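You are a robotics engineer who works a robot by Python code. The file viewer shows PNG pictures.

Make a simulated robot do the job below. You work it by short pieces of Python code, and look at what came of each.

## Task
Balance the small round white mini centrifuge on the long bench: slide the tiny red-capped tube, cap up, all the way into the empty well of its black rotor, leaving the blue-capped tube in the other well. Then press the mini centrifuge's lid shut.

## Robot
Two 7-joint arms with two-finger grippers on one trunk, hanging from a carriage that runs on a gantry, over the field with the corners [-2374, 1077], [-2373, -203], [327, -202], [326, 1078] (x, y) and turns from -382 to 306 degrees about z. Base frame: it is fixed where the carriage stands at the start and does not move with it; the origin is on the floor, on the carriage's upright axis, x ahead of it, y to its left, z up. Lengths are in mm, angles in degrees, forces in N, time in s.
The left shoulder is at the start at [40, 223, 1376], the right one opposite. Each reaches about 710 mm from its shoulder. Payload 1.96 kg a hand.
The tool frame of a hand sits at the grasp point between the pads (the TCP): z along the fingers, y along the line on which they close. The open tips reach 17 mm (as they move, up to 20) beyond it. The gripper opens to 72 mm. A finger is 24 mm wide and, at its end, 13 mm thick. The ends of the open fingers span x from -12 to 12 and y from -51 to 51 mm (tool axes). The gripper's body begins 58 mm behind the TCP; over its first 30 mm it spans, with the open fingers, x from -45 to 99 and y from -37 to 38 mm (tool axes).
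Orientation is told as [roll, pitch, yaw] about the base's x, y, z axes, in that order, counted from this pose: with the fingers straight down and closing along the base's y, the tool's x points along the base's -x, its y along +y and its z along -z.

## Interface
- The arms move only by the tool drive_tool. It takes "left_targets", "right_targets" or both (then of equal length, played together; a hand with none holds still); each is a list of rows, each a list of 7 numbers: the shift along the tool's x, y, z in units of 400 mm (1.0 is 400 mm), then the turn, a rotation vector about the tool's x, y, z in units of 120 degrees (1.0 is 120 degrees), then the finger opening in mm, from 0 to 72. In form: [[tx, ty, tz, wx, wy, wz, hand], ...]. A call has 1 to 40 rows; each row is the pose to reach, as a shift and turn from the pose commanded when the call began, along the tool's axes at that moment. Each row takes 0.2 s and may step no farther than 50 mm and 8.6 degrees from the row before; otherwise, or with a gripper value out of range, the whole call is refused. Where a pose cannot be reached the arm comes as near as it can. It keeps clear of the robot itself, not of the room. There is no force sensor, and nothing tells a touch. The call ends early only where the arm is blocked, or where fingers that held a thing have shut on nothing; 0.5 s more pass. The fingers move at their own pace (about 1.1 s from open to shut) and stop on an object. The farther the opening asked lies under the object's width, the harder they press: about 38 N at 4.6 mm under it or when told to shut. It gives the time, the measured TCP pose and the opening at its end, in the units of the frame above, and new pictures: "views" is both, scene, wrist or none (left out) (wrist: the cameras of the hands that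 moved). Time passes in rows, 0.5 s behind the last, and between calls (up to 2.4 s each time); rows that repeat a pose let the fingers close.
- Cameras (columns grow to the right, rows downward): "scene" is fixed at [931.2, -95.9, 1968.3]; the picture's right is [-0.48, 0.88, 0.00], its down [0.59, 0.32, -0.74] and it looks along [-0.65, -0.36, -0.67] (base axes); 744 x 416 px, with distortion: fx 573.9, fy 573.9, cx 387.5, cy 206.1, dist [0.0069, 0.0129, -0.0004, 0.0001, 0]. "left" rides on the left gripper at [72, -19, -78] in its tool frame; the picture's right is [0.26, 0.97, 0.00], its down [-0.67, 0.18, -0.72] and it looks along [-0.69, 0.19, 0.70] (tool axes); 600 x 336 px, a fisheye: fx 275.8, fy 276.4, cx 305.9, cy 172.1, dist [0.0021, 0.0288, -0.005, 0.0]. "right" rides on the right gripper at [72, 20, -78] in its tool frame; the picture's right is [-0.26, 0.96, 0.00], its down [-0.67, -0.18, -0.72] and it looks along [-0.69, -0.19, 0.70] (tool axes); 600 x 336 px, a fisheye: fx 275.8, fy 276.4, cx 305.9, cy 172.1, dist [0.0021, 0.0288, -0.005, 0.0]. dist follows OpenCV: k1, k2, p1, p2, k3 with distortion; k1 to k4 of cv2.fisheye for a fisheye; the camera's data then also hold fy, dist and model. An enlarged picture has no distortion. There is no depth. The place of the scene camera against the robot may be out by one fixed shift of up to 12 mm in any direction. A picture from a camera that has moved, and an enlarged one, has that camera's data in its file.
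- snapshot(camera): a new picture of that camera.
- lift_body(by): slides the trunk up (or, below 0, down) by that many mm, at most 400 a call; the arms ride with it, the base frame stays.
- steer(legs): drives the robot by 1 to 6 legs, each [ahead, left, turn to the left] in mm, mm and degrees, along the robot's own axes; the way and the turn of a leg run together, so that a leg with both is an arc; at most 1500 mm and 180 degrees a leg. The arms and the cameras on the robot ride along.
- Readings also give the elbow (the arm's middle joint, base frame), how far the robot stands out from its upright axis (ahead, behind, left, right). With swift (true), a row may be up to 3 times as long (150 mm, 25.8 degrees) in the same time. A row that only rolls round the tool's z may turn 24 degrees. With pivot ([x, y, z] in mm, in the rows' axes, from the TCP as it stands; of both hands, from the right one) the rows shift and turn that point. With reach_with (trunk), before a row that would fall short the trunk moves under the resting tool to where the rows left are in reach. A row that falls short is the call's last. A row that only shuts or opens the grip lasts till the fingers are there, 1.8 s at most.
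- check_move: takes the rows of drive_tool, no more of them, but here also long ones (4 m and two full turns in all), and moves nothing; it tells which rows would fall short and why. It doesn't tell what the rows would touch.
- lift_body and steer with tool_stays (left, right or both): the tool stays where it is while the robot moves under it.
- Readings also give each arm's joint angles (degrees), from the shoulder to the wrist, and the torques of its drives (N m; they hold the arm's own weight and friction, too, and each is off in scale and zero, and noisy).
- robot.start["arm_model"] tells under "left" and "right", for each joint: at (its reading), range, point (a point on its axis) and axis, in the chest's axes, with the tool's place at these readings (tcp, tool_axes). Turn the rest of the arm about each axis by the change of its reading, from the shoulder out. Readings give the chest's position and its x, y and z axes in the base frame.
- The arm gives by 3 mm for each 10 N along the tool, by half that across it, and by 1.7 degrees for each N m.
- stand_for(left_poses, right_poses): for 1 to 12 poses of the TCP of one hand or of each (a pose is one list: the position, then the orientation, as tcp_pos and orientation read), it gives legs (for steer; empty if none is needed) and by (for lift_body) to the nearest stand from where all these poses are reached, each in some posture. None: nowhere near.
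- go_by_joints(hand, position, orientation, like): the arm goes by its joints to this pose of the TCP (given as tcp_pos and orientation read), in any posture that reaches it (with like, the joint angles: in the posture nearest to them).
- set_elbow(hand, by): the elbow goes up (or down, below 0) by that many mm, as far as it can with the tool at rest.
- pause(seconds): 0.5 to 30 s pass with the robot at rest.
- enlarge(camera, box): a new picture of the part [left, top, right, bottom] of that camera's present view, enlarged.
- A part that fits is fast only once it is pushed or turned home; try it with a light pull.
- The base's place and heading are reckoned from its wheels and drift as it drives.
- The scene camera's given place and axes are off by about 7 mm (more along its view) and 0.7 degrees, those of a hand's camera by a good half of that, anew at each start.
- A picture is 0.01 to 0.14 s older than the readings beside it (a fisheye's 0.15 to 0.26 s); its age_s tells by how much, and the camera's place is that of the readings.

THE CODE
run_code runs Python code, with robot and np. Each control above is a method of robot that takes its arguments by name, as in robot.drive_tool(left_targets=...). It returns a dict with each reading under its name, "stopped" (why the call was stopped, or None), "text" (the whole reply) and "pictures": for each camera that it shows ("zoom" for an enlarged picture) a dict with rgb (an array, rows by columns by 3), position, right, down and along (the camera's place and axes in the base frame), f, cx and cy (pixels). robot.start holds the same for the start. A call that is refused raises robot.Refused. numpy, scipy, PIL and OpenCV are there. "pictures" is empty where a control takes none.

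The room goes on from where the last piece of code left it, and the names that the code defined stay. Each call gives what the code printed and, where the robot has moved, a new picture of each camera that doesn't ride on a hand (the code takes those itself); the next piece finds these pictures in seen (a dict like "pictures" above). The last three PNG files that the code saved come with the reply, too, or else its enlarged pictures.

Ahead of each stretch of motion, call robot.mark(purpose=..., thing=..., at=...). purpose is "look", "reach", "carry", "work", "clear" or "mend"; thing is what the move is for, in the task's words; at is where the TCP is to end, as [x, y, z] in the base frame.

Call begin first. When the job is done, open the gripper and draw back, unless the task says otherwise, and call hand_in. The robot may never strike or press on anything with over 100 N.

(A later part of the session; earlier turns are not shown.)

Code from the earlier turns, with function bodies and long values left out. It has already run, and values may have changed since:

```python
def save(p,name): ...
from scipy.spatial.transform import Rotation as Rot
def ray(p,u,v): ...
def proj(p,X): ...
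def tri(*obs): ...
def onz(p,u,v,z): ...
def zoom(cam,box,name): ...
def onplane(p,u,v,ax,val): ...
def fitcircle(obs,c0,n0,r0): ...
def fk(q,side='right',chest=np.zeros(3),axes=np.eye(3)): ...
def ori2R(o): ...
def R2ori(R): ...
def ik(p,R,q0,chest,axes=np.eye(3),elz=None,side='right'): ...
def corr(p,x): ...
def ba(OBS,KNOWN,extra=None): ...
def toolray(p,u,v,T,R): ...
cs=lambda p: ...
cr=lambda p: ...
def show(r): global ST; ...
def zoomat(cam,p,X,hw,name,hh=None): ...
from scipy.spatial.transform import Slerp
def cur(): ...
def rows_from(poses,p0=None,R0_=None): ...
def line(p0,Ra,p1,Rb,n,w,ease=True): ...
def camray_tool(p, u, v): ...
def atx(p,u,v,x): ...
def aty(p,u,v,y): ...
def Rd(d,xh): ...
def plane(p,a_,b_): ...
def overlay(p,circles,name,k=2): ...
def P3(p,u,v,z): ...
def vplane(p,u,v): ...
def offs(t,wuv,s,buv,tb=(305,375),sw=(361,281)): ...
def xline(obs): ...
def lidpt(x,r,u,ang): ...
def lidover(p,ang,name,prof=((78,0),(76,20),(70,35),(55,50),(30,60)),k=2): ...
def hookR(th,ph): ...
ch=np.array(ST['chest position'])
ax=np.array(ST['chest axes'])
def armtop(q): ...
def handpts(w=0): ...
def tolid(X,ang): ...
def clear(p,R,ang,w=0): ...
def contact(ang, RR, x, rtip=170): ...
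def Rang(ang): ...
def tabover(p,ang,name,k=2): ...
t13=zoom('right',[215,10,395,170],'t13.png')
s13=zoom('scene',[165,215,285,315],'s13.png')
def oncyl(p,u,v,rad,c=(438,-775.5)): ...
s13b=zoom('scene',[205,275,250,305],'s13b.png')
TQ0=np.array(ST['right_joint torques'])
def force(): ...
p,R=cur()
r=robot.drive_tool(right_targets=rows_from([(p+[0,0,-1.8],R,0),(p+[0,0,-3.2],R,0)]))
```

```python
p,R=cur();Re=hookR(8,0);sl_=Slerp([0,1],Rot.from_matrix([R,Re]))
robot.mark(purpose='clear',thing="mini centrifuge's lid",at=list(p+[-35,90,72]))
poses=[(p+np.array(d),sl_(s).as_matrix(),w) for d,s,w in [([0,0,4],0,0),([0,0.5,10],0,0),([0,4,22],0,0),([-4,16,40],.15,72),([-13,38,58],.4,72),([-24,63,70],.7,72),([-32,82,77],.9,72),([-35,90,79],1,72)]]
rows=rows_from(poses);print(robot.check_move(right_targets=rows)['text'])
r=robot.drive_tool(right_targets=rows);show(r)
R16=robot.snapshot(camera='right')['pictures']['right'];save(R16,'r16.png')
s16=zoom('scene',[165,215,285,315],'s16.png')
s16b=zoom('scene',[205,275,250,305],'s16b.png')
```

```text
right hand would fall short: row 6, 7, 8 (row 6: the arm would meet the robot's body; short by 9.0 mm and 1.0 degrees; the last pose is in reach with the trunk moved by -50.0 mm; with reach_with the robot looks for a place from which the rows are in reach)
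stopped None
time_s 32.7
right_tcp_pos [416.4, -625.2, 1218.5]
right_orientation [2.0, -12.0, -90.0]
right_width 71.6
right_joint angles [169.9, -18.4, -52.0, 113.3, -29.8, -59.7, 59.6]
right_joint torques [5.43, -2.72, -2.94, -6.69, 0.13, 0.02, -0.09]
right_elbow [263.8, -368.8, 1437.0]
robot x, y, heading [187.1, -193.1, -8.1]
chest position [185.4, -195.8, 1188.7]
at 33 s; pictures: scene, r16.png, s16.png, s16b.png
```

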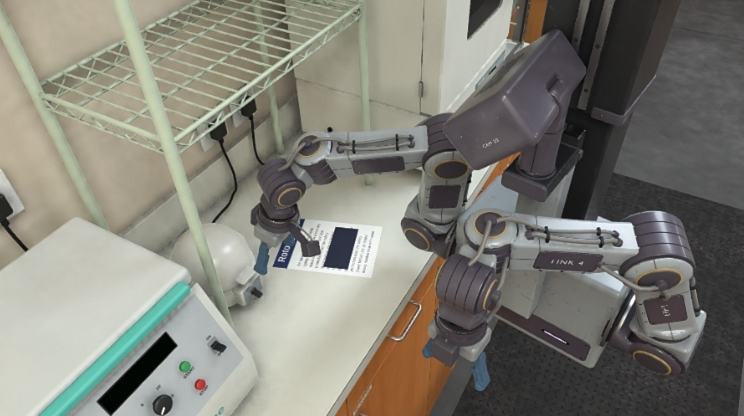

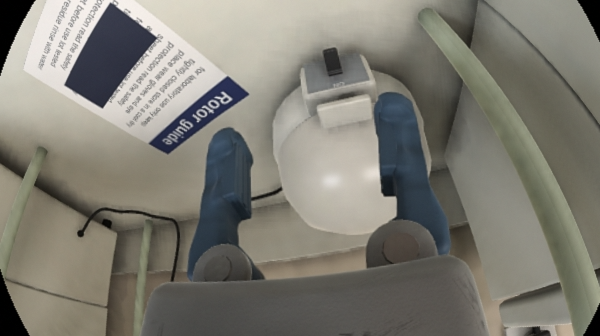

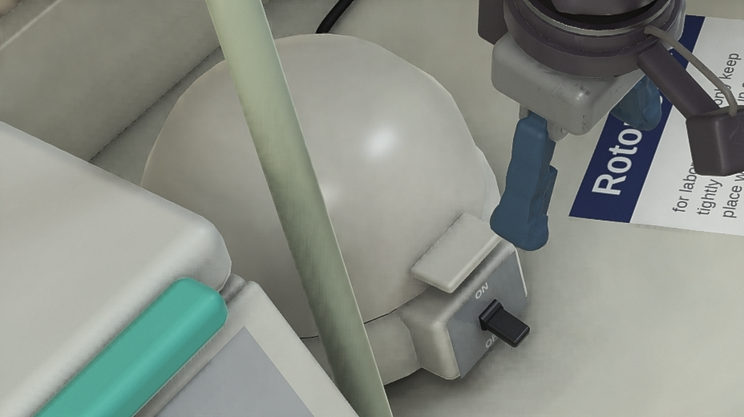

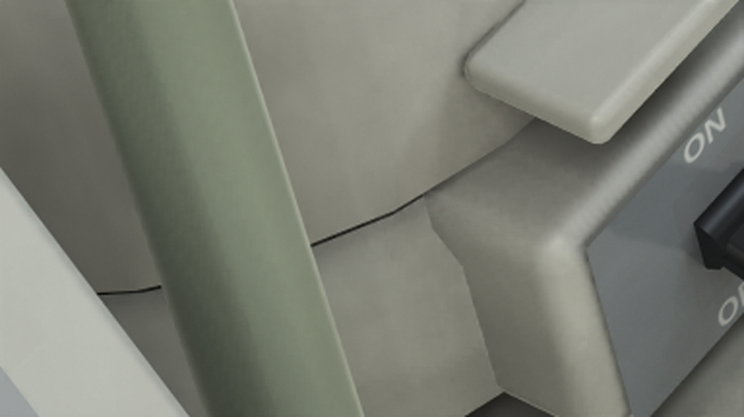

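```python
p,R=cur()
robot.mark(purpose='clear',thing='mini centrifuge',at=list(p+[0,110,0]))
r=robot.steer(legs=[[-15,109,0]]);show(r)
s17=zoom('scene',[110,165,290,320],'s17.png')
s17b=zoom('scene',[205,275,250,305],'s17b.png')
R17=robot.snapshot(camera='right')['pictures']['right']
t17=zoomat('right',R17,[438,-740,1130],65,'t17.png')
```

```text
stopped None
time_s 34.1
right_tcp_pos [417.8, -513.8, 1217.3]
right_orientation [2.0, -11.9, -89.9]
right_width 71.6
right_joint angles [169.9, -18.3, -52.0, 113.2, -29.9, -59.8, 59.6]
right_joint torques [5.22, -3.11, -2.98, -6.57, 0.16, 0.05, -0.09]
right_elbow [265.0, -259.7, 1434.7]
robot x, y, heading [181.7, -89.5, -8.2]
chest position [186.2, -86.3, 1190.0]
at 34 s; pictures: scene, s17.png, s17b.png, t17.png
```

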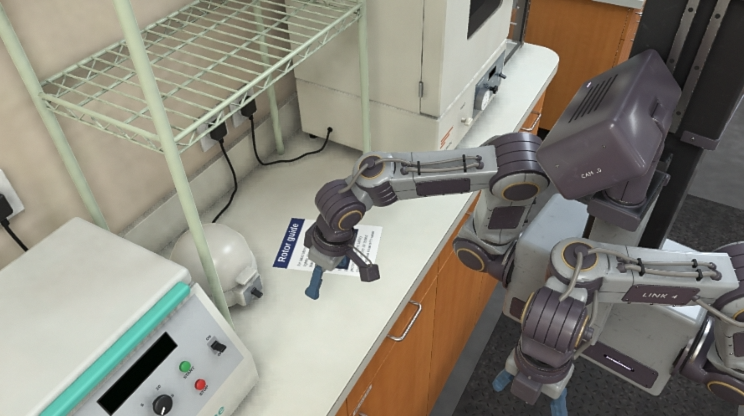

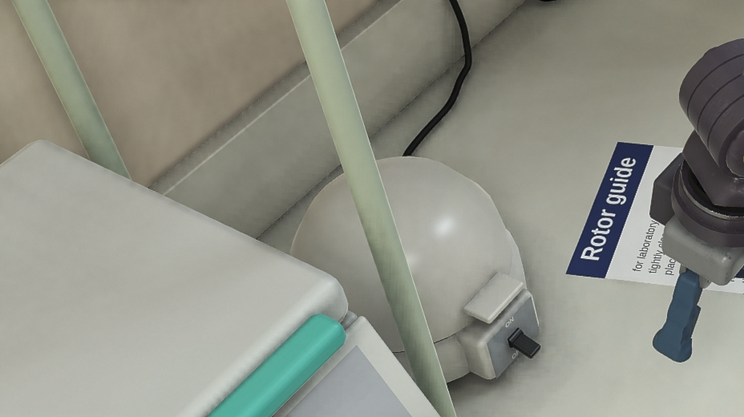

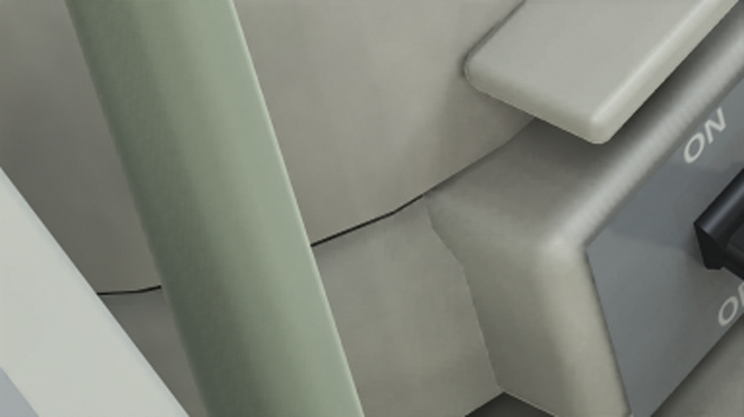

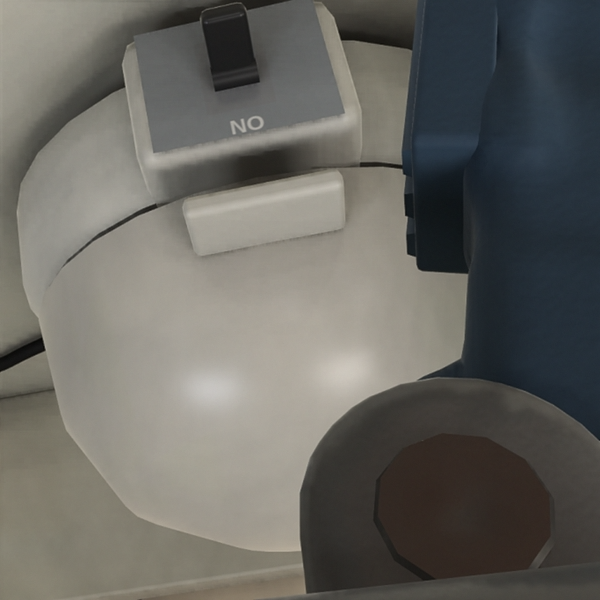

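Request:
hand_in()

```text
Handed in.
```

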